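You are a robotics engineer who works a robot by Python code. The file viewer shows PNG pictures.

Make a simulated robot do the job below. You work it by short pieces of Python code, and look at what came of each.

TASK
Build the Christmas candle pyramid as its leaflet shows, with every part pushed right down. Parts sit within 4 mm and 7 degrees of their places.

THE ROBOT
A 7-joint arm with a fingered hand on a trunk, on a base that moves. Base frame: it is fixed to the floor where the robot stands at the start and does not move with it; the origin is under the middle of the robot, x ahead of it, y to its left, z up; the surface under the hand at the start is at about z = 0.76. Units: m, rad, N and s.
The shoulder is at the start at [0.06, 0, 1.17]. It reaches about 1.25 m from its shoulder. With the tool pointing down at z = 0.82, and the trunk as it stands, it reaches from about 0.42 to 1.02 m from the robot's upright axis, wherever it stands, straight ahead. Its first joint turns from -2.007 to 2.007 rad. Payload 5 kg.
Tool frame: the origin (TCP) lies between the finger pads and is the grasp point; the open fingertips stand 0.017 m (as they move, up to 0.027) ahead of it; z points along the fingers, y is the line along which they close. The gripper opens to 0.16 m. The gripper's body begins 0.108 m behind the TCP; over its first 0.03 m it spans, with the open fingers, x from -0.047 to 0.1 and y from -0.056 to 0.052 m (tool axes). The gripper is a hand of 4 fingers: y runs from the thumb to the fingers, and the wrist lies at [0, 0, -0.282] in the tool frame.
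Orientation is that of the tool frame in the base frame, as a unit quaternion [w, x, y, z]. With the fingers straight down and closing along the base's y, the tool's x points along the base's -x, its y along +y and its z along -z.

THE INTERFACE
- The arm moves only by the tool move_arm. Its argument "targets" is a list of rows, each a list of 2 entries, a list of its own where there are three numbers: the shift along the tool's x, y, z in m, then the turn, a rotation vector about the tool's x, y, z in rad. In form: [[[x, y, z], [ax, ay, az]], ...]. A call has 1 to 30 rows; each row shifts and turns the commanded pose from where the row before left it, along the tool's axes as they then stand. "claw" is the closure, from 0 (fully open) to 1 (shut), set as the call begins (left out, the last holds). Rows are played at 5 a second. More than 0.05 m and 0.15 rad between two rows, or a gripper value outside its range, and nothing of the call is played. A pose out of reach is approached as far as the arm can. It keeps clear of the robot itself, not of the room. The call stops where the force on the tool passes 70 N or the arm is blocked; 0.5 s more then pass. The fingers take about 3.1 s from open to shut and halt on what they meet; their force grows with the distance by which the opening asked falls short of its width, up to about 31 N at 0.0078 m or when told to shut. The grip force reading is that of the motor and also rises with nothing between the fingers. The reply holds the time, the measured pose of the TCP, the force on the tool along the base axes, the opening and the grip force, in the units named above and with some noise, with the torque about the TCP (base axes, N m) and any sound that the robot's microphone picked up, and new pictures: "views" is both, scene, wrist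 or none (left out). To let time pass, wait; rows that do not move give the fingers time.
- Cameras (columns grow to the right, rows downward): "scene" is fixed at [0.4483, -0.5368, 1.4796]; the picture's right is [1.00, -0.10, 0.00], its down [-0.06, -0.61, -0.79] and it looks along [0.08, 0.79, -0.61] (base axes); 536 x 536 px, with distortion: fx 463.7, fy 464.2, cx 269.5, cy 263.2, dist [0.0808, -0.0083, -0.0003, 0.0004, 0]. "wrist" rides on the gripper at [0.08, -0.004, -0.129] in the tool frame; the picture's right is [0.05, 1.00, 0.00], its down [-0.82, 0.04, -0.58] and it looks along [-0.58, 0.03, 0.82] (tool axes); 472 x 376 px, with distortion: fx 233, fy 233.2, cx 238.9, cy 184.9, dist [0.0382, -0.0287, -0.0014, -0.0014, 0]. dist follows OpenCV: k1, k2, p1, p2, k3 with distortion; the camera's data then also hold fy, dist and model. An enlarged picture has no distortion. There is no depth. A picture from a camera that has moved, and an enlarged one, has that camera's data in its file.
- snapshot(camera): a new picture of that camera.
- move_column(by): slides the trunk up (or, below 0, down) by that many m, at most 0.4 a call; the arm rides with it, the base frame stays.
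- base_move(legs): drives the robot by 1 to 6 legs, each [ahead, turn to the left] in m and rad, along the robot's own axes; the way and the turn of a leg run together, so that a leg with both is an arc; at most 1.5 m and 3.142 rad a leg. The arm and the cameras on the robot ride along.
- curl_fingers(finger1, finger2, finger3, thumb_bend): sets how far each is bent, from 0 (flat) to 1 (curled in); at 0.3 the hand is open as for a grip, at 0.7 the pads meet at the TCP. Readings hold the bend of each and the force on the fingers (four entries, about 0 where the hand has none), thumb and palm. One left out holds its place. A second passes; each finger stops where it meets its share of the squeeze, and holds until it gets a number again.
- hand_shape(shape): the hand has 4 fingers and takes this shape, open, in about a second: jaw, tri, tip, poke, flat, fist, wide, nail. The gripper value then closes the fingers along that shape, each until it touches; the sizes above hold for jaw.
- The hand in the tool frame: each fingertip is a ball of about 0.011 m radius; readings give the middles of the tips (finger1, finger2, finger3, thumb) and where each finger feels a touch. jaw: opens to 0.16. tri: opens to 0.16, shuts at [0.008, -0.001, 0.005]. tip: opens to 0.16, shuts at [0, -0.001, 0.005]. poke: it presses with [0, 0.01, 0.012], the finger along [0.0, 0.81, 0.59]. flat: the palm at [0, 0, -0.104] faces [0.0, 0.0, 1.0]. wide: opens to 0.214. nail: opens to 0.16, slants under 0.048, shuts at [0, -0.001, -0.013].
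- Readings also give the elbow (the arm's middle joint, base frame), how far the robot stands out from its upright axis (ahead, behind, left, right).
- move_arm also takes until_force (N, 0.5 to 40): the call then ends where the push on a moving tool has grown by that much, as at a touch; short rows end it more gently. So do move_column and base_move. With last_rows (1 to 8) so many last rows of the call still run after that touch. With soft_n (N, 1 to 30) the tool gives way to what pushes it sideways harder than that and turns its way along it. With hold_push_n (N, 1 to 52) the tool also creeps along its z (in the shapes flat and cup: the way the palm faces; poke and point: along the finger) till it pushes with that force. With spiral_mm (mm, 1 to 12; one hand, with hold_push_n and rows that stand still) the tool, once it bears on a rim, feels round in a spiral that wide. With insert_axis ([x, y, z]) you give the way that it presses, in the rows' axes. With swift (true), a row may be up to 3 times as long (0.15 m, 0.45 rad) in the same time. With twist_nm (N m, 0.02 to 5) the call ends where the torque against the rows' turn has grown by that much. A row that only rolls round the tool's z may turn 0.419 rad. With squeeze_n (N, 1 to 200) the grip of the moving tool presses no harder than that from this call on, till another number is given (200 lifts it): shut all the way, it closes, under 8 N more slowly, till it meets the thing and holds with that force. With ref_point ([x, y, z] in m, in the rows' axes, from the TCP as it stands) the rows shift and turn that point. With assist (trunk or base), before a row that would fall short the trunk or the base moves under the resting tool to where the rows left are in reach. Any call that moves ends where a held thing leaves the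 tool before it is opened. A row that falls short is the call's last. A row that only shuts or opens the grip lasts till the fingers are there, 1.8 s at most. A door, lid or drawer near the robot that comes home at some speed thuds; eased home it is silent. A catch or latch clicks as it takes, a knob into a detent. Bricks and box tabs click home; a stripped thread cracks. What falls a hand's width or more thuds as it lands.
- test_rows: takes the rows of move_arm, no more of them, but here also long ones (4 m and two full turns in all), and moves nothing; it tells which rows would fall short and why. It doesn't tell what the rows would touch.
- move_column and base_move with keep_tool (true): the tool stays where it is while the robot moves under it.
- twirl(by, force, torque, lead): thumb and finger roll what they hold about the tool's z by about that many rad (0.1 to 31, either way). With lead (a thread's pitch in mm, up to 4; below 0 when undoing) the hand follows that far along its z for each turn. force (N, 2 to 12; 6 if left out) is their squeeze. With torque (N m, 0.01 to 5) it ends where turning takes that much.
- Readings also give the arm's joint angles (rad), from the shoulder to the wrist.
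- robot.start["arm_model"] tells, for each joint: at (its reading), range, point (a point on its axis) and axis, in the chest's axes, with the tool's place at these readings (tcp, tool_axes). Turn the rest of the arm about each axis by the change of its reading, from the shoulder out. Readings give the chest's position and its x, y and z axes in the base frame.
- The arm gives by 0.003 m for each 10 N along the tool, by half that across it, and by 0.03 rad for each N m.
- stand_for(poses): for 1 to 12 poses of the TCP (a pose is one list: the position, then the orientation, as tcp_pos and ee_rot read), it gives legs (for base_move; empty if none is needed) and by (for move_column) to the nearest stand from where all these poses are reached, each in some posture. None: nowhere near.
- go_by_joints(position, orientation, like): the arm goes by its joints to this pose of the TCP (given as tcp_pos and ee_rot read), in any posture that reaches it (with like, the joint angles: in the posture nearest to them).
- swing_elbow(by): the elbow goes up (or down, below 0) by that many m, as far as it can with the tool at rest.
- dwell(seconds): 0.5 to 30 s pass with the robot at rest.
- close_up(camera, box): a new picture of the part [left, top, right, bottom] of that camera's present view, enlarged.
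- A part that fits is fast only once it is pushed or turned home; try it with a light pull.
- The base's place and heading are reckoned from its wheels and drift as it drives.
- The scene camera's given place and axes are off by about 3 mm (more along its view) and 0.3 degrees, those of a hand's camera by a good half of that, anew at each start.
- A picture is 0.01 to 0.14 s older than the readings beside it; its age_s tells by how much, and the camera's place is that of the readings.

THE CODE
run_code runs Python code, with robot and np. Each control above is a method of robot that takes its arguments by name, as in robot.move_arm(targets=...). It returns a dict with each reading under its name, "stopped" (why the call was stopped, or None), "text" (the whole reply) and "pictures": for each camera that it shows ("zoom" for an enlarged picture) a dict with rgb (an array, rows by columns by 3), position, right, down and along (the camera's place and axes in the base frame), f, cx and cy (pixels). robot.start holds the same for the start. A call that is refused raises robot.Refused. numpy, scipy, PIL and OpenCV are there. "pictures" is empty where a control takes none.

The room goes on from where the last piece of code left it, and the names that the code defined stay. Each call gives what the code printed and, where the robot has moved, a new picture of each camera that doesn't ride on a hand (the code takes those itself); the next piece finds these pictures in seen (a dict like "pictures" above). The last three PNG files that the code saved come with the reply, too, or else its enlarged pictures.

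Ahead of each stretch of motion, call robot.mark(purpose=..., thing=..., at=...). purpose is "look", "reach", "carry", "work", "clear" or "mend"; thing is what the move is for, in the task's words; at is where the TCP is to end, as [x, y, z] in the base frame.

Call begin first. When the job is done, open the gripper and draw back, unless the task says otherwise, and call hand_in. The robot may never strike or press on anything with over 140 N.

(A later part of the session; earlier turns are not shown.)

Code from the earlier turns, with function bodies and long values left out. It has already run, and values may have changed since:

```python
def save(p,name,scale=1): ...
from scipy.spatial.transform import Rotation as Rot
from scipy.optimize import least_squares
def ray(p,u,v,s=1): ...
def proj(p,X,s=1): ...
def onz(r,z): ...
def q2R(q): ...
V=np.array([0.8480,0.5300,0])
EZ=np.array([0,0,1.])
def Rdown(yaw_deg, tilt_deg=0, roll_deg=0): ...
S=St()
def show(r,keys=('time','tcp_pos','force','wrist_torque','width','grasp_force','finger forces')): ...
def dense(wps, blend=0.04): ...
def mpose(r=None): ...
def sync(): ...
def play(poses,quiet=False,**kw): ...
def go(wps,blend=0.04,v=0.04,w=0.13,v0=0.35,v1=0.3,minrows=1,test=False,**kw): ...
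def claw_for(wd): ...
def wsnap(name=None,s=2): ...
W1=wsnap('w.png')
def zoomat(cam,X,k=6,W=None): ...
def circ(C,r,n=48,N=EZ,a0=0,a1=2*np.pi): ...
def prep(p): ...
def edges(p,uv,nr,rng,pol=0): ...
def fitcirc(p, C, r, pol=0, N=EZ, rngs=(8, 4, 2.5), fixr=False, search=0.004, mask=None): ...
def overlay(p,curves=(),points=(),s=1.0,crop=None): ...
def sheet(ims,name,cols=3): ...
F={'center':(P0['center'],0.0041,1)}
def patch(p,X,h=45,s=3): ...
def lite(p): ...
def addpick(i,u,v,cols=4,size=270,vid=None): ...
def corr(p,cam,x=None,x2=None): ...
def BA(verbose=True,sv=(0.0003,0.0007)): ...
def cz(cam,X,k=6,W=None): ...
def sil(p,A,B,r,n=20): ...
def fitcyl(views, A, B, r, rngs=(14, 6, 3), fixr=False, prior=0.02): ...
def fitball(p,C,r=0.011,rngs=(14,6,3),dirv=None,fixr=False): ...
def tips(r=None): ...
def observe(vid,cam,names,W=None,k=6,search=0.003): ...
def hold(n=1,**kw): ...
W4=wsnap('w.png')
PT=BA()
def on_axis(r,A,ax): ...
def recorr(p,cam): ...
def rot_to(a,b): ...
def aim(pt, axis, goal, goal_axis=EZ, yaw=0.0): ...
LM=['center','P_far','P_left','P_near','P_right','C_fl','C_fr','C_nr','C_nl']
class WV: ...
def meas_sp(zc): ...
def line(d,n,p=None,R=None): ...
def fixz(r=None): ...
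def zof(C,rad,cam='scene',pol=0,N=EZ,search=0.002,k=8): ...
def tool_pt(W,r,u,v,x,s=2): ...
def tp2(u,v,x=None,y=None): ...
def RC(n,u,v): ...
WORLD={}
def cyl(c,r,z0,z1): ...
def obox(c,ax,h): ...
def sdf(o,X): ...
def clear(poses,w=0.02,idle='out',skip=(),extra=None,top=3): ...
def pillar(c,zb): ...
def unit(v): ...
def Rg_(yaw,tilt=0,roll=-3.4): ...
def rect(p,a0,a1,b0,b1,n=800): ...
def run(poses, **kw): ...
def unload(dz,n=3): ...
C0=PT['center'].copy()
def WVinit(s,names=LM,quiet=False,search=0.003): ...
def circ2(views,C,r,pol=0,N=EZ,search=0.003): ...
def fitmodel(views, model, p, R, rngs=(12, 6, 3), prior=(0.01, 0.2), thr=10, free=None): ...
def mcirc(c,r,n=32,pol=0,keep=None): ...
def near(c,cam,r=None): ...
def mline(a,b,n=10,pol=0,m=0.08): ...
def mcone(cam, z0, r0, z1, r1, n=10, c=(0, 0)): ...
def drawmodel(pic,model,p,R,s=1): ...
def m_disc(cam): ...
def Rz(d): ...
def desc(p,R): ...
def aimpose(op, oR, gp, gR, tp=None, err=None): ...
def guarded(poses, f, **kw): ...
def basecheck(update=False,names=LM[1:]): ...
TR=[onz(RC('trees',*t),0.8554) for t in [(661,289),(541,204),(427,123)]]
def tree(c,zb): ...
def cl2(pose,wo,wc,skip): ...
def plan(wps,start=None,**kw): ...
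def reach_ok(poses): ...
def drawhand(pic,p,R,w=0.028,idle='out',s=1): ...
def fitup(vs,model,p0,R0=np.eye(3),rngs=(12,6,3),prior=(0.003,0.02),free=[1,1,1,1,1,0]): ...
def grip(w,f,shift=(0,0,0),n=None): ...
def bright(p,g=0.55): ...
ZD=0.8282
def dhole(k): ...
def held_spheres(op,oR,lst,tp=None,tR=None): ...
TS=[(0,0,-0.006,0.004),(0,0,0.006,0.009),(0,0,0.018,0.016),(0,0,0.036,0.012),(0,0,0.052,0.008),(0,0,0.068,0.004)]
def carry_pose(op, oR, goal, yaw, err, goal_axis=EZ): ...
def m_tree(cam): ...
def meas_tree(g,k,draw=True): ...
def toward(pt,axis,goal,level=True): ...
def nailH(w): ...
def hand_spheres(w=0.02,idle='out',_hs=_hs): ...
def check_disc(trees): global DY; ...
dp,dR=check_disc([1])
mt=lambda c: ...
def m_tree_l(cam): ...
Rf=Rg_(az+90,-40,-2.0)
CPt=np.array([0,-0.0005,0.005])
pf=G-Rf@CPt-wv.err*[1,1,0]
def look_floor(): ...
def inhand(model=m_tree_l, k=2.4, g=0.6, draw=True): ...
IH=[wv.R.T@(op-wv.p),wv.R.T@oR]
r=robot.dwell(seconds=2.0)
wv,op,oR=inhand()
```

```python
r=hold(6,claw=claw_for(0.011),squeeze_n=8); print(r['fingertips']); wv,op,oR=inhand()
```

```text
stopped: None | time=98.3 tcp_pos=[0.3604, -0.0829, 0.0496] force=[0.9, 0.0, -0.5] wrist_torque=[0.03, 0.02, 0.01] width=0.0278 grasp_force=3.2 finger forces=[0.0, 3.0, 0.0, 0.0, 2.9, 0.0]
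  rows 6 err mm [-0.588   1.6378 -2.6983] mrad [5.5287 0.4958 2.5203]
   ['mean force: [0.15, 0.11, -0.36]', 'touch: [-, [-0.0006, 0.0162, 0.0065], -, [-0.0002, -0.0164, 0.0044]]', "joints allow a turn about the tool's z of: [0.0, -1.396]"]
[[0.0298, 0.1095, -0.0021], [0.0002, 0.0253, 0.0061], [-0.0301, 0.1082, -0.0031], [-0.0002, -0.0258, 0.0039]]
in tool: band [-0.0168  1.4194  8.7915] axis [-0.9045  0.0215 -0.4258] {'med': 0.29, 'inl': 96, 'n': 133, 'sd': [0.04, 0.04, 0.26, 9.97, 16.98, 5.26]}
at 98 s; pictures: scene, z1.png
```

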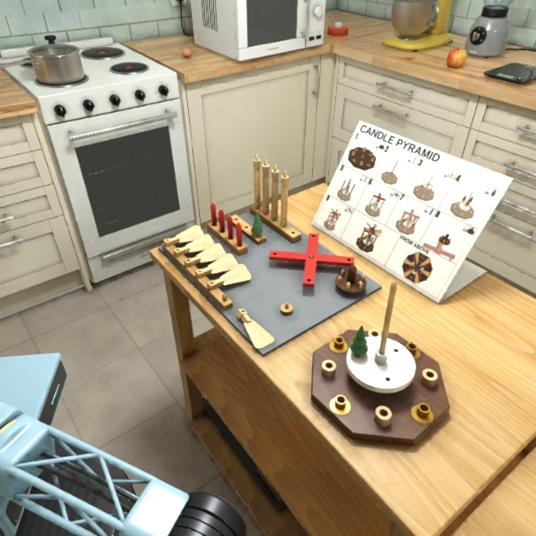

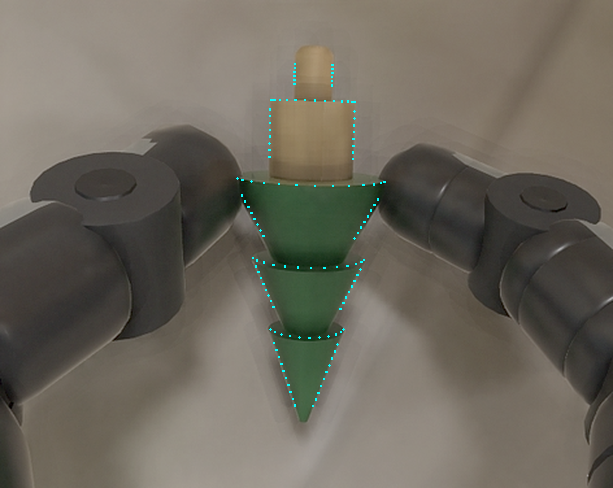

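```python
IH[0]=np.array([0.0007,0.0012,0.0070])-0.0175*IH[1][:,2]
def pose_for(goal,yaw,ih=None,err=np.zeros(3)):
    ih=IH if ih is None else ih; a=ih[1][:,2]
    # tool frame with the held axis upright and the tool's y at this heading
    yv=unit(np.array([0,1.,0])-a[1]*a); B=np.c_[np.cross(yv,a),yv,a]; h=np.radians(yaw); yw=np.array([np.cos(h),np.sin(h),0])
    R=np.c_[np.cross(yw,EZ),yw,EZ]@B.T
    return np.array(goal)-R@ih[0]-err,R
Hh=np.array([0.7014,-0.0400,0.8288])
for yaw in range(120,250,10):
    print(yaw,clear([pose_for(Hh,yaw)],0.04,'both',top=4))
Wj=corr(W4,'wrist'); 
print('things on the table',onz(ray(corr(W1,'wrist'),343,632,2),0.764),onz(ray(Wj,487,520,2),0.764),onz(ray(Wj,402,620,2),0.764))
robot.mark(purpose='mend',thing='tree',at=(pose_for(Hh,180)[0]).tolist())
r=robot.move_column(by=0.4); S.last=r; show(r); print(r['touch'],r['elbow'],r['joint angles'],r['chest position']); S.p=S.p+[0,0,0.4]
wv,op,oR=inhand()
```

```text
120 [(-3.0, 'disc', 'f2tip', 0), (-1.6, 'ptree1', 'idle', 0), (2.6, 'spindle', 'f2tip', 0), (14.6, 'sockets', 'idle', 0)]
130 [(1.7, 'disc', 'f2tip', 0), (2.4, 'ptree1', 'idle', 0), (7.3, 'spindle', 'f2tip', 0), (8.2, 'sockets', 'idle', 0)]
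140 [(7.2, 'disc', 'f2tip', 0), (7.5, 'ptree1', 'idle', 0), (7.7, 'sockets', 'idle', 0), (12.8, 'spindle', 'f2tip', 0)]
150 [(6.0, 'disc', 'thumbtip', 0), (10.3, 'sockets', 'idle', 0), (16.7, 'ptree1', 'idle', 0), (18.5, 'spindle', 'f2tip', 0)]
160 [(5.2, 'disc', 'thumbtip', 0), (20.3, 'sockets', 'idle', 0), (22.4, 'ptree1', 'f2tip', 0), (24.1, 'spindle', 'f2tip', 0)]
170 [(5.2, 'disc', 'thumbtip', 0), (14.2, 'sockets', 'idle', 0), (26.3, 'ptree1', 'f2tip', 0), (29.4, 'spindle', 'f2tip', 0)]
180 [(5.2, 'disc', 'thumbtip', 0), (11.8, 'sockets', 'idle', 0), (29.7, 'base', 'idle', 0), (31.1, 'ptree1', 'f2tip', 0)]
190 [(5.2, 'disc', 'thumbtip', 0), (13.5, 'sockets', 'idle', 0), (29.7, 'base', 'idle', 0), (32.5, 'spindle', 'thumbtip', 0)]
200 [(5.2, 'disc', 'thumbtip', 0), (21.2, 'sockets', 'idle', 0), (27.3, 'spindle', 'thumbtip', 0), (29.7, 'base', 'idle', 0)]
210 [(5.2, 'disc', 'thumbtip', 0), (21.2, 'spindle', 'thumbtip', 0), (29.7, 'base', 'idle', 0), (32.6, 'sockets', 'idle', 0)]
220 [(5.2, 'disc', 'thumbtip', 0), (14.8, 'spindle', 'thumbtip', 0), (29.7, 'base', 'idle', 0), (29.7, 'sockets', 'idle', 0)]
230 [(2.7, 'disc', 'thumbtip', 0), (8.3, 'spindle', 'thumbtip', 0), (26.6, 'sockets', 'idle', 0), (29.7, 'base', 'idle', 0)]
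240 [(-3.8, 'disc', 'thumbtip', 0), (1.8, 'spindle', 'thumbtip', 0), (25.2, 'sockets', 'idle', 0), (29.9, 'base', 'idle', 0)]
things on the table [ 0.8545 -0.2768  0.764 ] [ 1.0592 -0.1741  0.764 ] [ 1.2153 -0.396   0.764 ]
stopped: None | time=103.5 tcp_pos=[0.3583, -0.0826, 0.4494] force=[0.1, 1.0, -0.3] wrist_torque=[0.01, -0.02, 0.0] width=0.0278 grasp_force=3.5 finger forces=[0.1, 3.0, 0.1, 0.0, 3.0, 0.1]
[None, [-0.0002, 0.0156, 0.006], None, [-0.0002, -0.0161, 0.004]] [0.3735, -0.2277, 1.1116] [0.461, 1.59, -0.126, 1.852, 1.92, 0.894, -1.976] [-0.1323, -0.0002, 1.1665]
in tool: band [1.935  2.1073 7.6924] axis [-0.9185  0.0202 -0.3948] {'med': 0.28, 'inl': 103, 'n': 133, 'sd': [0.04, 0.03, 0.25, 11.69, 19.49, 6.61]}
at 103 s; pictures: scene, z1.png
```

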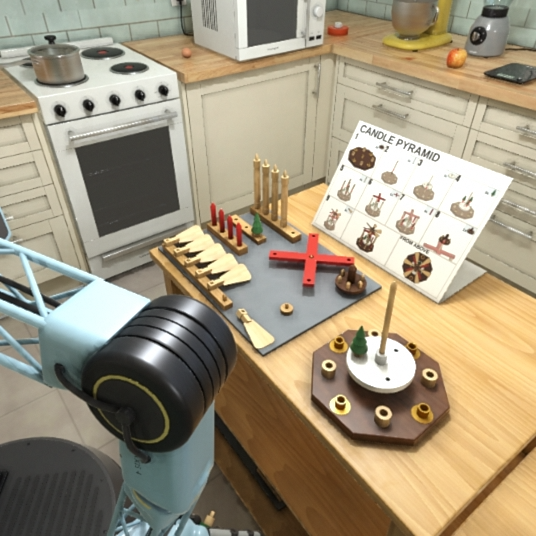

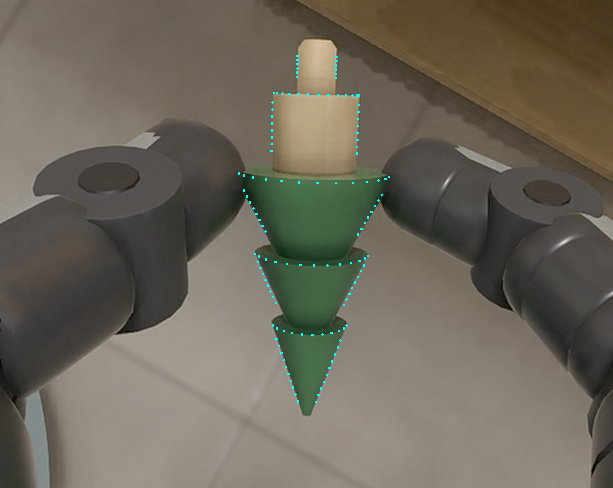

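```python
print(r['text'].split('elbow')[1][:140])
pP,RP=pose_for(Hh+[0,0,0.024],168)
rel=Rot.from_matrix(S.R.T@RP).as_rotvec(); print(np.degrees(rel))
pU=np.array([0.40,-0.16,0.95])
def rollpath(sg):
    # swing the tool's z to its goal, and roll about z the given way
    Sw=rot_to(S.R[:,2],RP[:,2]); rv=Rot.from_matrix(Sw).as_rotvec(); ang=Rot.from_matrix((Sw@S.R).T@RP).as_rotvec()[2]
    if np.sign(ang)!=sg: ang+=sg*2*np.pi
    Rs=lambda t:Rot.from_rotvec(rv*t).as_matrix()@S.R@Rz(np.degrees(ang*t))
    print(np.degrees(ang))
    return plan([(np.array([0.33,-0.13,0.62]),Rs(0.25)),(np.array([0.33,-0.15,0.76]),Rs(0.5)),(np.array([0.35,-0.16,0.88]),Rs(0.75)),(pU,Rs(1))],blend=0.06,v=0.035,w=0.135)
for sg in (1,-1):
    path=rollpath(sg); print(sg,len(path),reach_ok(path),'max v',max(((p+hand_spheres(0.03,'both')[:,:3]@R.T)@V).max() for p,R in path if p[2]<0.88))
```

```text
: [0.3735, -0.2277, 1.1116]
trunk travel left (down, up): [-0.522, 0.468]
robot x, y, heading: [-0.1313, -0.0004, -0.004]
stands out: [0.613
[ 39.121  -25.1907 164.3095]
170.40946915491685
1 24 every row is in reach max v 0.3211574839841121
-189.59053084508315
-1 27 every row is in reach max v 0.3304771134479945
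at 103 s; pictures: scene
```

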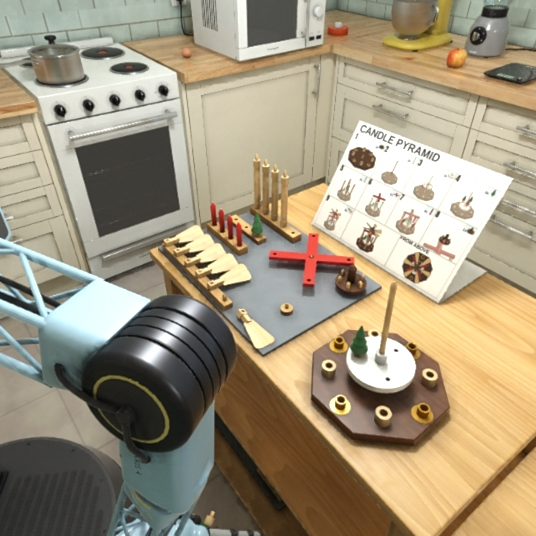

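```python
pU=np.array([0.40,-0.15,0.95])
path=plan([(np.array([0.34,-0.13,0.70]),Rdown(-15,-20)),(np.array([0.35,-0.15,0.88]),Rdown(15,-4)),(pU,Rdown(40,0))],blend=0.08,v=0.035,w=0.12)
print(len(path),reach_ok(path),'max v',max(((p+hand_spheres(0.03,'both')[:,:3]@R.T)@V).max() for p,R in path if p[2]<0.82))
r=play(path); print(r['joint angles'],r['elbow'])
if not r['stopped']:
    r=robot.base_move(legs=[[0.13,0.0]]); S.last=r; show(r); print(r['touch'],r['robot x, y, heading'],r['chest position'],r['chest axes']); sync()
wv,op,oR=inhand()
```

```text
18 every row is in reach max v 0.3379506818156251
stopped: None | time=107.5 tcp_pos=[0.4, -0.1487, 0.9492] force=[-0.1, -0.2, 0.2] wrist_torque=[-0.05, 0.01, 0.01] width=0.0274 grasp_force=3.3 finger forces=[0.0, 3.9, 0.0, 0.0, 4.0, 0.0]
  rows 18 err mm [ 0.   1.3 -0.8] mrad [7.1257 1.0891 1.7051]
   ['touch: [-, [-0.0004, 0.0154, 0.0058], -, [-0.0006, -0.0161, 0.0038]]', "joints allow a turn about the tool's z of: [5.061, -2.967]"]
[-0.325, 0.503, -0.74, 2.239, 0.613, 0.609, -1.574] [0.1908, 0.056, 1.5887]
stopped: None | time=108.8 tcp_pos=[0.5295, -0.1501, 0.9486] force=[0.1, -0.3, 0.4] wrist_torque=[0.0, -0.06, 0.01] width=0.0283 grasp_force=3.7 finger forces=[0.0, 3.5, 0.0, 0.0, 3.6, 0.0]
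[None, [-0.0011, 0.0162, 0.0051], None, [-0.0004, -0.0155, 0.0042]] [0.0012, -0.0032, -0.008] [-0.0002, -0.0007, 1.1664] [[1.0, -0.0056, 0.0008], [0.0056, 1.0, -0.0002], [-0.0008, 0.0002, 1.0]]
in tool: band [-0.3624  0.1143  7.8458] axis [-0.9148  0.0159 -0.4036] {'med': 0.34, 'inl': 102, 'n': 133, 'sd': [0.14, 0.14, 0.3, 18.92, 23.28, 13.22]}
at 109 s; pictures: scene, z1.png
```

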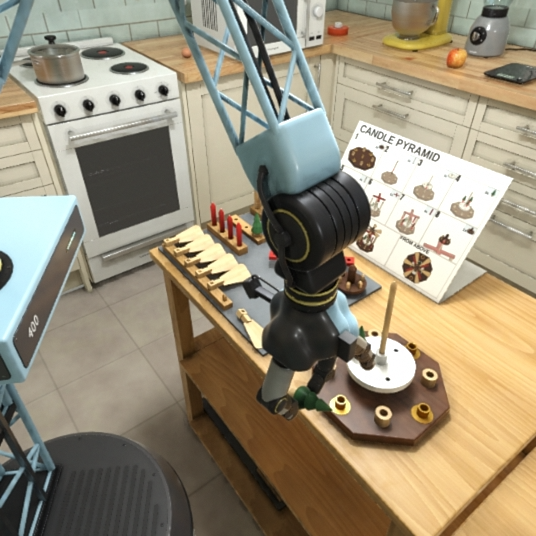

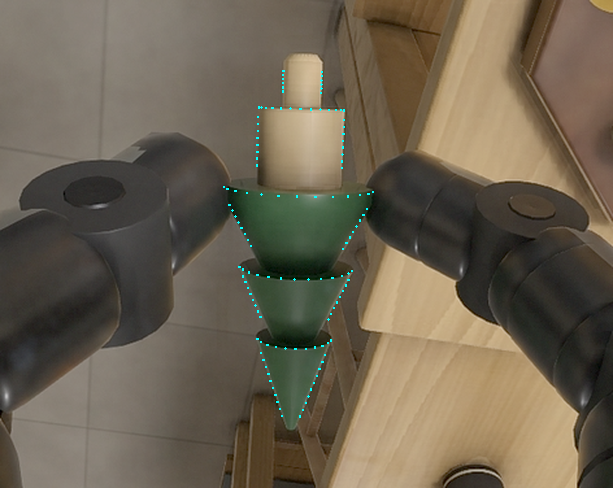

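```python
IH[0]=np.array([0.0007,0.0008,0.0065])-0.0175*IH[1][:,2]
pP,RP=pose_for(Hh+[0,0,0.032],168)
path=plan([(np.array([0.60,-0.13,0.94]),Rdown(85,32)),(np.array([0.66,-0.11,0.92]),Rdown(135,58)),(pP+[-0.005,-0.02,0.02],RP),(pP,RP)],blend=[0.04,0.03,0.015],v=0.03,w=0.125)
ex=np.array([[*(IH[0]+IH[1]@np.array(l[:3])),l[3],8] for l in TS])
print(len(path),clear(path,0.03,'both',extra=ex,top=4),reach_ok(path+line([0,0,-0.034],2,pP,RP)))
```

```text
23 [(19.7, 'spindle', 'held', 22), (22.8, 'disc', 'held', 22), (33.0, 'ptree1', 'f2tip', 22), (44.5, 'sockets', 'idle', 22)] every row is in reach
at 109 s; pictures: scene
```

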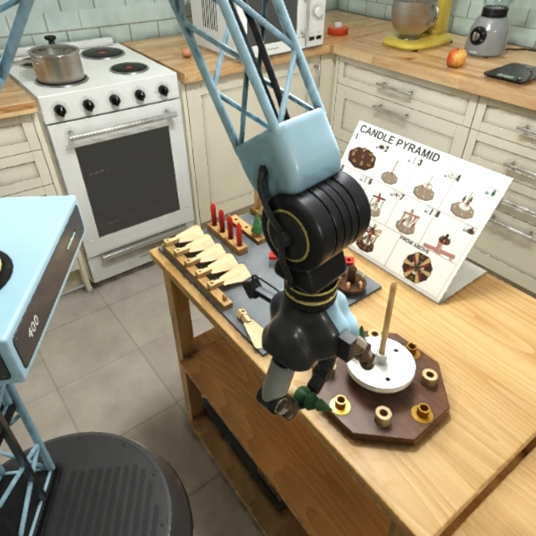

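```python
def odo_obs(names,search=0.008):
    W=wsnap(); Wc=corr(W,'wrist'); out=[]
    for n in names:
        C,r_,pol=F[n]
        if np.dot(C-Wc['position'],Wc['along'])<0.03: continue
        u,v=proj(Wc,C)
        if not(12<u<460 and 12<v<320): continue
        p0=zoomat('wrist',C,4,W); p=corr(p0,'wrist')
        try: C2,r2,e,sh=fitcirc(p,C,r_,pol,search=search)
        except Exception: continue
        if sh>0.8 and abs(r2-r_)<0.0007: out.append((n,lite(p0),proj(p,C2),C)); print(n,np.round(1000*(C2-C),1))
    return out
OD=[odo_obs(LM)]
robot.mark(purpose='carry',thing='tree',at=(pP-[0,0,0.032]).tolist())
r=play(path); print(r['joint angles'],r['elbow'])
W=wsnap('w.png',1.6)
g=Hh+[0,0,0.032]
pz=bright(cz('scene',g+[0,0,0.005],7),0.8); drawmodel(pz,m_tree,g,np.eye(3),1.3).save('z1.png')
```

```text
P_left [-1.3 -4.9  0. ]
P_near [-2.2 -4.4  0. ]
C_nr [-2.8 -4.7  0. ]
C_nl [-1.6 -4.3  0. ]
stopped: None | time=115.1 tcp_pos=[0.7027, -0.0472, 0.8801] force=[-0.1, -0.2, 0.2] wrist_torque=[0.03, 0.01, 0.0] width=0.0285 grasp_force=3.6 finger forces=[0.0, 3.6, 0.1, 0.0, 3.6, 0.0]
  rows 23 err mm [ 1.6447 -1.4822 -1.4508] mrad [ 3.7657  1.6629 -2.2133]
   ['touch: [-, [0.0006, 0.0162, 0.0061], -, [-0.0004, -0.0162, 0.0039]]', "joints allow a turn about the tool's z of: [6.283, 0.0]"]
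[1.328, 1.871, 1.494, 1.749, -0.796, 0.988, -2.854] [0.2143, -0.4549, 1.0164]
at 115 s; pictures: scene, w.png, z1.png
```

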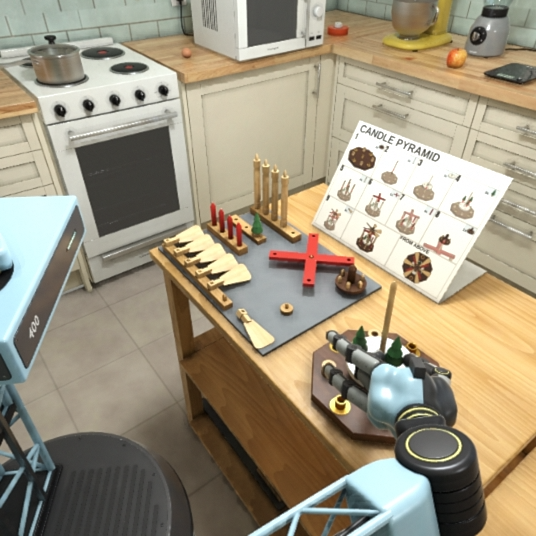

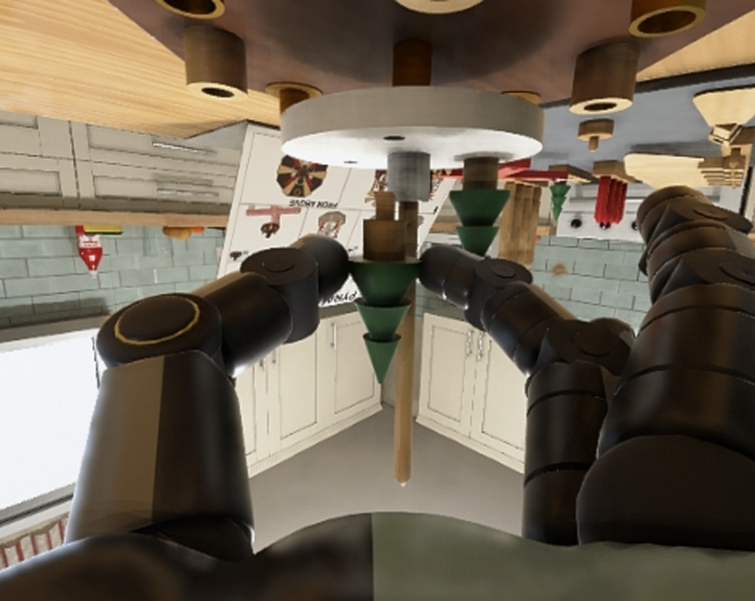

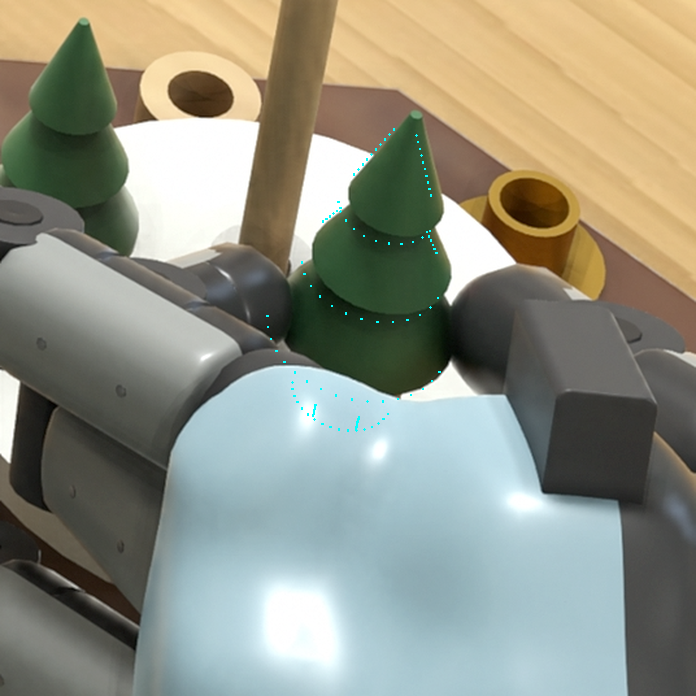

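```python
ODO=np.array([0.0,0.0,0.0,0.0])  # dx,dy,dz,yaw about (0.6,0.1)
OC=np.array([0.6,0.1,0])
def odoT(x=None):
    x=ODO if x is None else x; Q=Rz(np.degrees(x[3])); return Q,OC-Q@OC+x[:3]
def odopic(p,x=None):
    Q,t=odoT(x); q=dict(p); raw=p.get('raw',{k:np.array(p[k]) for k in('position','right','down','along')}); q['raw']=raw
    q['position']=Q@raw['position']+t
    for k in('right','down','along'): q[k]=Q@raw[k]
    return q
def zoom(cam,box,name=None,scale=1):
    p=robot.close_up(camera=cam,box=box)['pictures']['zoom']
    if cam=='wrist': p=odopic(p)
    if name: save(p,name,scale)
    return p
def wsnap(name=None,s=2):
    w=odopic(robot.snapshot(camera='wrist')['pictures']['wrist'])
    if name: save(w,name,s)
    return w
def mpose(r=None):
    r=S.last if r is None else r; Q,t=odoT()
    return Q@np.array(r['tcp_pos'],float)+t,Q@q2R(r['ee_rot'])
def setodo(x):
    Q0,t0_=odoT(); ODO[:]=x; Q,t=odoT(); S.p=Q@(Q0.T@(S.p-t0_))+t; S.R=Q@Q0.T@S.R
def fitodo():
    vs_=[v for v in OD if len(v)>=2]
    def res(x):
        o=[x[:3]/np.array([.005,.005,.001]),x[3:4]/0.006]
        for i,v in enumerate(vs_):
            d=x[4+6*i:10+6*i]; o+=[d[:3]/0.001,d[3:]/0.0015]
            for n,p,uv,C in v: o.append((proj(corr(odopic(p,x[:4]),'wrist',None,d),C)-uv)/p['f']*np.linalg.norm(C-p['position'])/0.00015)
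        return np.concatenate(o)
    s=least_squares(res,np.r_[ODO,np.zeros(6*len(vs_))],x_scale=1e-3,loss='soft_l1'); setodo(s.x[:4]); print('odo',np.round(1000*ODO,2),'cost',round(s.cost,1),len(vs_))
fitodo()
F['H2']=(Hh,0.0042,1); Hh0=dp+dR@[0.041,0,0]; F['H0']=(Hh0,0.0042,1)
OD.append(odo_obs(LM+['H2','H0'],0.005)); fitodo()
wv=WV(LM+['H2','H0'],search=0.004)
def m_tree2(cam): return m_tree(cam)[:-3] if np.linalg.norm(cam)>0.4 else m_tree_l(cam)
g=wv.p+wv.R@IH[0]
vs=[bright(cz('scene',g+[0,0,0.03],8),0.8),bright(wv.z(g+[0,0,0.01],2.2),0.6)]
op,oR,q=fitmodel(vs,m_tree2,g,np.eye(3),rngs=(15,8,4,3),prior=(0.003,0.1),thr=5); print(desc(op,oR),q,'band in tool',1000*wv.R.T@(op+0.0175*oR[:,2]-wv.p))
C2,r2,e,sh=fitcirc(vs[1],Hh,0.0042,1,search=0.003); print('hole by wrist',1000*(C2-Hh),r2,sh); print('peg tip - hole',1000*(op-0.01*oR[:,2]-Hh))
sheet([drawmodel(v,lambda c:m_tree2(c)+[mcirc(oR.T@(Hh-op),0.0042,16)],op,oR,1.3) for v in vs],'z1.png')
```

```text
odo [-0.01  3.74  1.03  3.54] cost 1.4 1
P_far [ 3.7 -3.1  0. ]
P_left [-0.8  2.7  0. ]
P_right [0.6 1.4 0. ]
C_nl [-0.7  1.9  0. ]
H2 [0.2 2.2 0. ]
H0 [0.8 3.2 0. ]
odo [0.03 3.33 0.65 4.66] cost 37.6 2
view fit ['P_left', 'P_right', 'C_nl', 'H2', 'H0'] res 0.1 true-cmd [ 1.5 -1.6 -1.5] [ 3.6  0.6 -2.2]
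p=[ 0.7044 -0.0378  0.8591] axis=[-0.0032  0.0129  0.9999] yaw=-0.2 {'med': 0.48, 'inl': 153, 'n': 201, 'sd': [0.04, 0.1, 0.03, 2.38, 0.9, 10.97]} band in tool [1.2944 0.084  7.141 ]
hole by wrist [-0.1582 -0.6632  0.    ] 0.004088706998031557 1.0
peg tip - hole [ 3.0607  2.0264 20.3282]
at 115 s; pictures: z1.png
```

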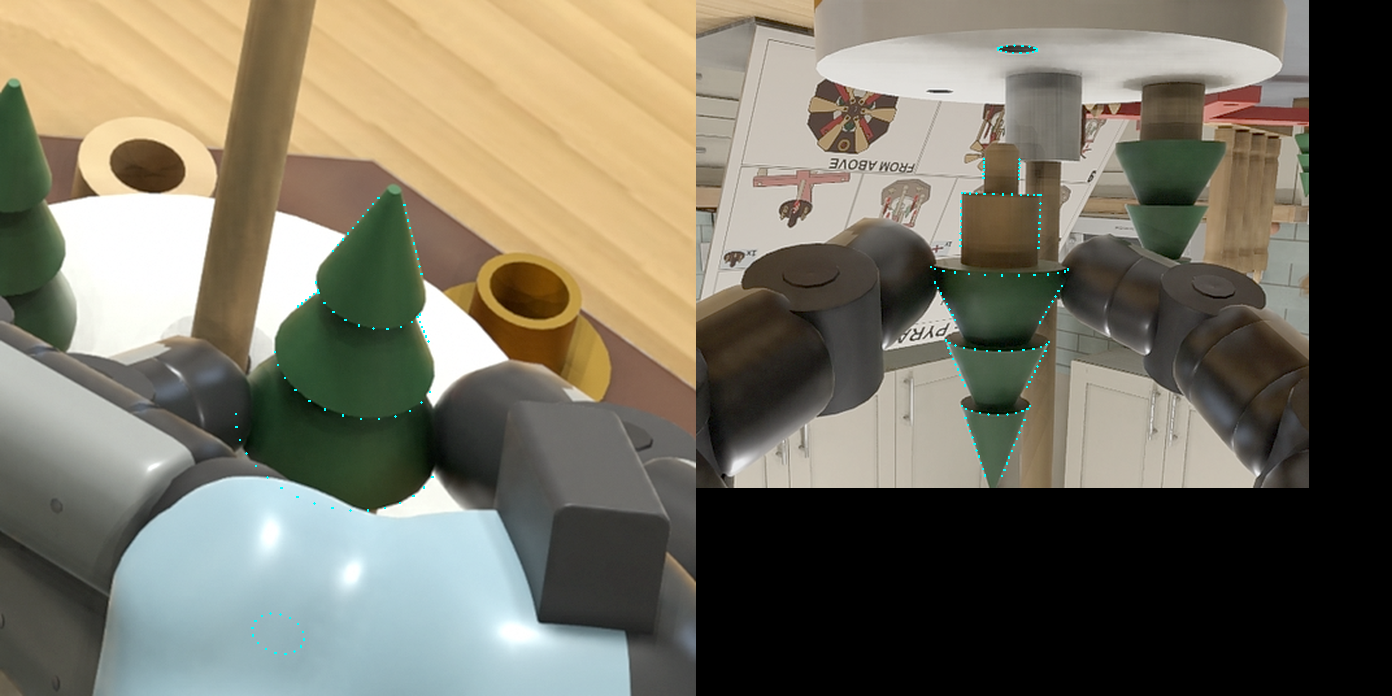

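```python
OD[1]=[o for o in OD[1] if o[0]!='P_far']
tip=op-0.01*oR[:,2]
r=go([toward(tip,oR[:,2],Hh+[0,0,0.0025])],v=0.01,v0=0.7,v1=0.5)
def meas_tree2(g,names,k=2.2):
    wv=WV(names); vs=[bright(cz('scene',g+[0,0,0.03],8),0.8),bright(wv.z(g+[0,0,0.015],k),0.6)]
    op,oR,q=fitmodel(vs,m_tree2,g,np.eye(3),rngs=(12,8,4,3),prior=(0.003,0.1),thr=5); print(desc(op,oR),q,'band in tool',1000*wv.R.T@(op+0.0175*oR[:,2]-wv.p))
    sheet([drawmodel(v,m_tree2,op,oR,1.3) for v in vs],'z1.png'); return wv,op,oR
wv,op,oR=meas_tree2(Hh+[0,0,0.0125],['P_left','P_right','P_near','C_nl','C_nr','H2','H0'])
d=op-0.01*oR[:,2]-Hh; print('peg tip - hole',1000*d)
```

```text
stopped: None | time=116.2 tcp_pos=[0.7002, -0.0495, 0.8628] force=[0.0, -0.6, 0.1] wrist_torque=[0.01, -0.02, 0.01] width=0.0285 grasp_force=3.4 finger forces=[0.0, 3.6, 0.1, 0.1, 3.6, 0.1]
  rows 3 err mm [ 2.1235 -1.3524 -0.8514] mrad [-1.0353 -2.6828 -4.2075]
   ['touch: [-, [0.0011, 0.016, 0.006], -, [-0.0004, -0.0165, 0.0038]]', "joints allow a turn about the tool's z of: [6.283, 0.0]"]
view fit ['P_left', 'P_right', 'P_near', 'C_nl', 'C_nr', 'H2', 'H0'] res 0.14 true-cmd [ 1.6 -2.4 -1.6] [-2.3 -4.8 -4.5]
p=[ 0.7017 -0.0403  0.8418] axis=[0.001  0.0107 0.9999] yaw=-0.8 {'med': 0.4, 'inl': 157, 'n': 206, 'sd': [0.04, 0.09, 0.03, 2.04, 0.91, 13.46]} band in tool [ 0.5361 -0.0345  7.614 ]
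peg tip - hole [ 0.3267 -0.3925  2.9618]
at 116 s; pictures: scene, z1.png
```

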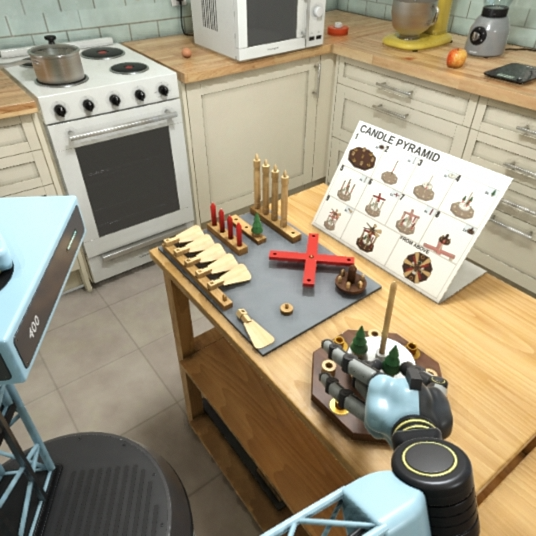

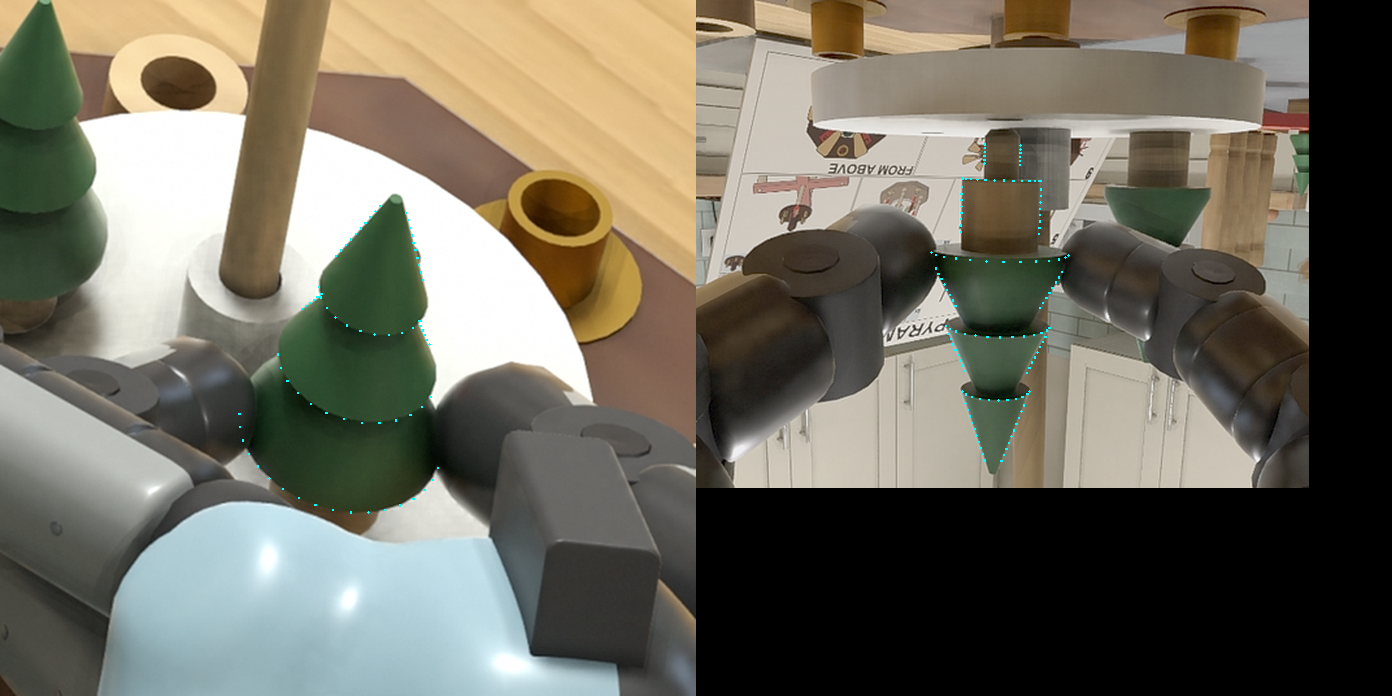

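```python
p1=S.p-d*[1,1,0]-[0,0,0.001]; S.e=np.array([0.002,-0.0015,-0.001])
r=guarded([(p1,S.R)]+line([0,0,-0.016],7,p1),3); S.e=np.zeros(3)
wv,op,oR=meas_tree2(Hh+[0,0,-0.001],['P_left','P_right','P_near','C_nl','C_nr'])
```

```text
stopped: stopped in row 8: the force on the tool changed by as much as was asked; the commanded pose now lies on the row's line, as far along as the tool got | time=118.7 tcp_pos=[0.6987, -0.048, 0.8475] force=[0.3, -0.1, 0.1] wrist_torque=[0.01, -0.01, 0.01] width=0.0279 grasp_force=5.5 finger forces=[0.0, 4.6, 0.1, 0.0, 4.7, 0.0]
  rows 8 err mm [ 0.9433 -0.2519  0.8486] mrad [-1.0353 -2.6828 -4.2075]
   ['touch: [-, [0.0002, 0.015, 0.0057], -, [-0.0002, -0.0158, 0.0038]]', "joints allow a turn about the tool's z of: [6.283, 0.0]", "stopped in row 8: the force on the tool changed by as much as was asked; the commanded pose now lies on the row's line, as far along as the tool got"]
  cmd now [ 0.6985 -0.044   0.8492] t 0.19
view fit ['P_left', 'P_right', 'P_near', 'C_nl', 'C_nr'] res 0.05 true-cmd [ 0.2 -0.2 -1.3] [-2.  -4.3 -4.6]
p=[ 0.7013 -0.0407  0.8274] axis=[0.0008 0.0149 0.9999] yaw=-20.4 {'med': 0.5, 'inl': 140, 'n': 187, 'sd': [0.05, 0.11, 0.04, 2.36, 1.09, 13.85]} band in tool [ 1.0126 -1.7881  4.9784]
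at 119 s; pictures: scene, z1.png
```

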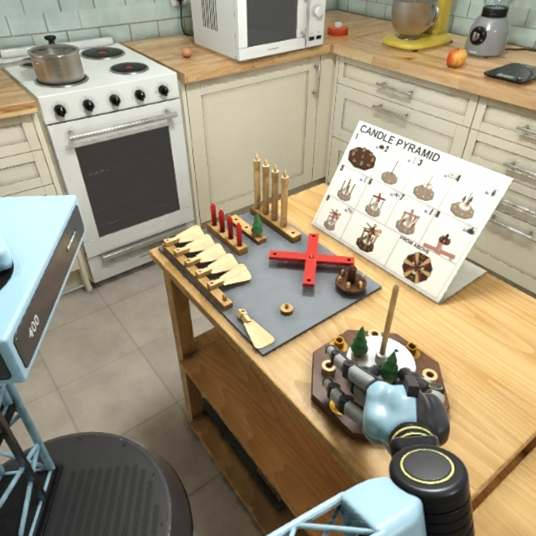

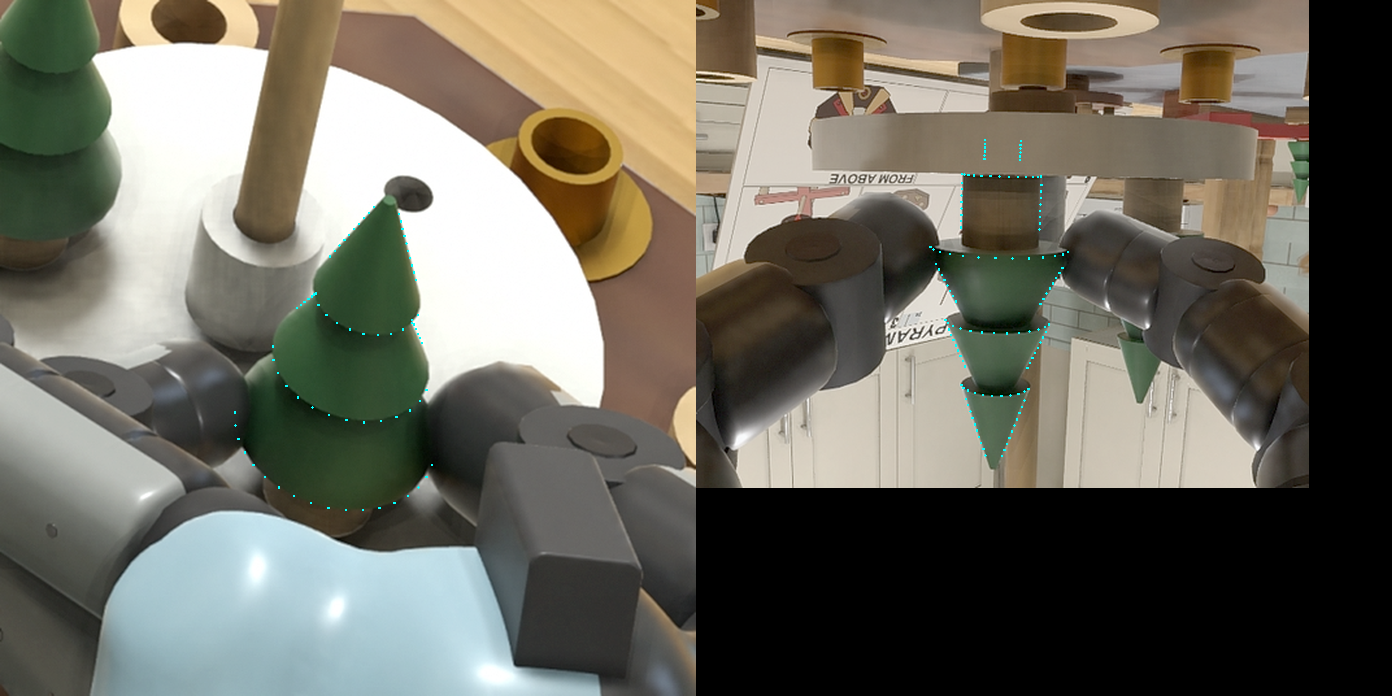

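```python
WORLD['ptree2']=tree(Hh,ZD)
def tree(c,zb): return [cyl(c,0.016,zb+0.0165,zb+0.022),cyl(c,0.0135,zb+0.022,zb+0.028),cyl(c,0.0124,zb+0.028,zb+0.038),cyl(c,0.0105,zb+0.038,zb+0.044),cyl(c,0.0084,zb+0.044,zb+0.055),cyl(c,0.006,zb+0.055,zb+0.064),cyl(c,0.003,zb+0.064,zb+0.073),cyl(c,0.009,zb,zb+0.0165)]
WORLD['ptree2']=tree(Hh,ZD); WORLD['ptree1']=tree(dhole(1),ZD); WORLD['tree0']=tree(TR[0],0.783)
WORLD['spindle']=[cyl(C0,0.005,0.8,0.9),cyl(C0,0.008,0.9,1.011),cyl(C0,0.012,0.78,0.8155)]
ZB=0.0185
for tilt in (-30,-24,-18,14,17,20,24):
    b=[];c=[]
    for yaw in range(0,360,2):
        R=Rg_(yaw,tilt,-2); b.append((cl2((TR[0]*[1,1,0]+[0,0,0.783+ZB]-R@CPt,R),0.04,0.03,['tree0','racks','mat']),yaw))
    for yaw in range(0,360,5):
        R=Rg_(yaw,tilt,-2); c.append((cl2((Hh0*[1,1,0]+[0,0,ZD+ZB]-R@CPt,R),0.04,0.03,['disc']),yaw))
    b.sort(reverse=True); c.sort(reverse=True); print(tilt,'pick',b[:2],'place',c[:3])
```

```text
-30 pick [((9.5, 'cross', 'idle', 0), 288), ((9.2, 'candle0', 'idle', 0), 286)] place [((13.0, 'spindle', 'cam', 0), 150), ((11.8, 'spindle', 'cam', 0), 145), ((10.7, 'spindle', 'cam', 0), 140)]
-24 pick [((10.0, 'cross', 'idle', 0), 288), ((8.7, 'candle0', 'idle', 0), 286)] place [((7.3, 'spindle', 'cam', 0), 155), ((4.8, 'spindle', 'cam', 0), 150), ((3.9, 'ptree1', 'idle', 0), 160)]
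-18 pick [((10.7, 'cross', 'idle', 0), 288), ((9.1, 'cross', 'idle', 0), 286)] place [((6.5, 'ptree1', 'idle', 0), 155), ((4.0, 'spindle', 'cam', 0), 150), ((2.3, 'spindle', 'cam', 0), 70)]
14 pick [((13.4, 'candle2', 'idle', 0), 112), ((11.2, 'candle2', 'idle', 0), 114)] place [((9.5, 'spindle', 'palm', 0), 275), ((8.2, 'spindle', 'palm', 0), 280), ((7.1, 'ptree2', 'idle', 0), 270)]
17 pick [((11.5, 'pillar3', 'idle', 0), 110), ((9.5, 'candle2', 'idle', 0), 112)] place [((14.1, 'spindle', 'palm', 0), 280), ((13.4, 'spindle', 'palm', 0), 285), ((13.0, 'ptree2', 'idle', 0), 275)]
20 pick [((8.8, 'pillar3', 'idle', 0), 108), ((7.7, 'candle2', 'idle', 0), 110)] place [((20.3, 'spindle', 'palm', 0), 285), ((20.0, 'spindle', 'palm', 0), 290), ((19.7, 'spindle', 'palm', 0), 295)]
24 pick [((4.4, 'candle2', 'idle', 0), 106), ((2.6, 'candle2', 'idle', 0), 108)] place [((29.1, 'spindle', 'f2tip', 0), 295), ((29.0, 'sockets', 'idle', 0), 300), ((28.3, 'sockets', 'idle', 0), 305)]
at 119 s; pictures: none, as the robot has not moved
```

```python
Rt=Rg_(111,16,-2); pg=TR[0]*[1,1,0]+[0,0,0.783+ZB]-Rt@CPt
pre=unload(0.001); p1=pre[-1][0]; xh=unit(S.R[:,0]*[1,1,0])
path=plan([(p1+0.04*xh+[0,0,0.025],S.R),(np.array([0.60,-0.11,0.96]),Rdown(135,40)),(np.array([0.51,0.22,0.97]),Rt),(pg+[-0.005,-0.01,0.15],Rt),(pg+[0,0,0.075],Rt)],start=pre[-1],blend=[0.02,0.1,0.1,0.04],v0=0.25,v=0.045)
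print(len(path),clear(path,0.041,'out',top=5),clear(path[:4],0.041,'both',top=2),reach_ok(pre+path))
print(clear(line([0,0,-0.075],15,pg+[0,0,0.075],Rt),0.041,'out',skip=['tree0'],top=5))
print(clear(line([0,0,0.1],20,pg,Rt),0.03,'both',skip=['tree0'],top=5))
```

```text
23 [(6.6, 'ptree2', 'thumbtip', 0), (13.2, 'pillar3', 'idle', 22), (16.1, 'disc', 'thumbtip', 0), (22.6, 'tree0', 'thumbtip', 22), (30.1, 'pillar2', 'idle', 22)] [(6.6, 'ptree2', 'thumbtip', 0), (16.1, 'disc', 'thumbtip', 0)] every row is in reach
[(3.9, 'racks', 'f2tip', 14), (13.2, 'candle2', 'idle', 14), (13.2, 'pillar3', 'idle', 0), (14.6, 'mat', 'thumbtip', 14), (20.8, 'table', 'thumbtip', 14)]
[(6.4, 'racks', 'idle', 0), (13.2, 'pillar3', 'idle', 0), (13.5, 'candle2', 'idle', 0), (19.2, 'pillar2', 'idle', 0), (19.7, 'mat', 'idle', 0)]
at 119 s; pictures: scene
```

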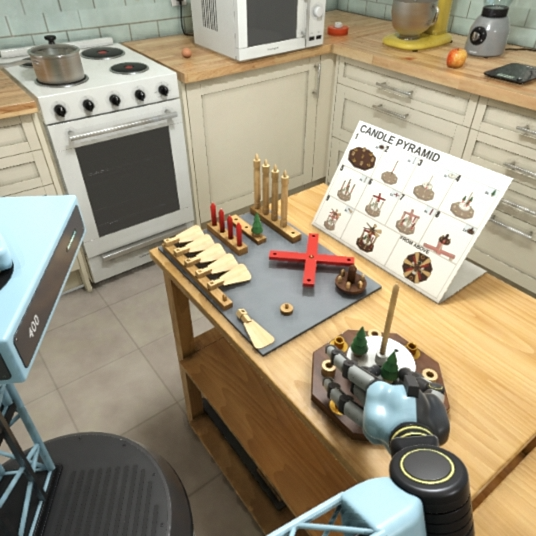

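```python
robot.mark(purpose='clear',thing='tree',at=p1.tolist())
r=play(pre,claw=claw_for(0.041),quiet=True)
robot.mark(purpose='reach',thing='tree',at=pg.tolist())
r=play(path); print(r['joint angles'],r['elbow'])
dp,dR=check_disc([1,2])
F['pl1']=(PT['pl1'],0.001,-1)
W=wsnap('w.png',1.5)
OD.append(odo_obs(['X_far','X_left','X_c','X_right','X_near','pl1','pl2','tr1'],0.006))
```

```text
stopped: None | time=125.5 tcp_pos=[0.5166, 0.482, 0.879] force=[0.3, -0.1, 0.1] wrist_torque=[0.01, 0.04, -0.01] width=0.0397 grasp_force=0.0 finger forces=[0.0, 0.0, 0.1, 0.0, 0.0, 0.0]
  rows 23 err mm [ 2.4628 -0.7913 -1.6683] mrad [-0.626   3.6052 -1.1204]
   ["joints allow a turn about the tool's z of: [2.967, -2.967]"]
[0.007, 1.171, 1.222, 2.004, -1.634, 1.07, 0.072] [0.5251, 0.0358, 1.3472]
disc p=[0.7004 0.0008 0.8282] axis=[-0.0197 -0.0132  0.9997] yaw=30.8 {'med': 0.24, 'inl': 153, 'n': 164, 'sd': [0.03, 0.03, 0.4, 1.14, 1.18, 1.9]}
tree 1 above disc mm -1.04 [-0.0053  0.0023  1.    ] {'med': 0.47, 'inl': 69, 'n': 92, 'sd': [1.2, 1.2, 0.09, 2.01, 1.06, 12.0]}
tree 2 above disc mm 0.47 [-0.0213 -0.0155  0.9997] {'med': 0.31, 'inl': 72, 'n': 91, 'sd': [1.2, 1.2, 0.08, 1.4, 0.75, 12.0]}
X_left [-1.7 -0.7  0. ]
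X_c [-1.3 -0.8  0. ]
at 126 s; pictures: scene, z2.png, w.png
```

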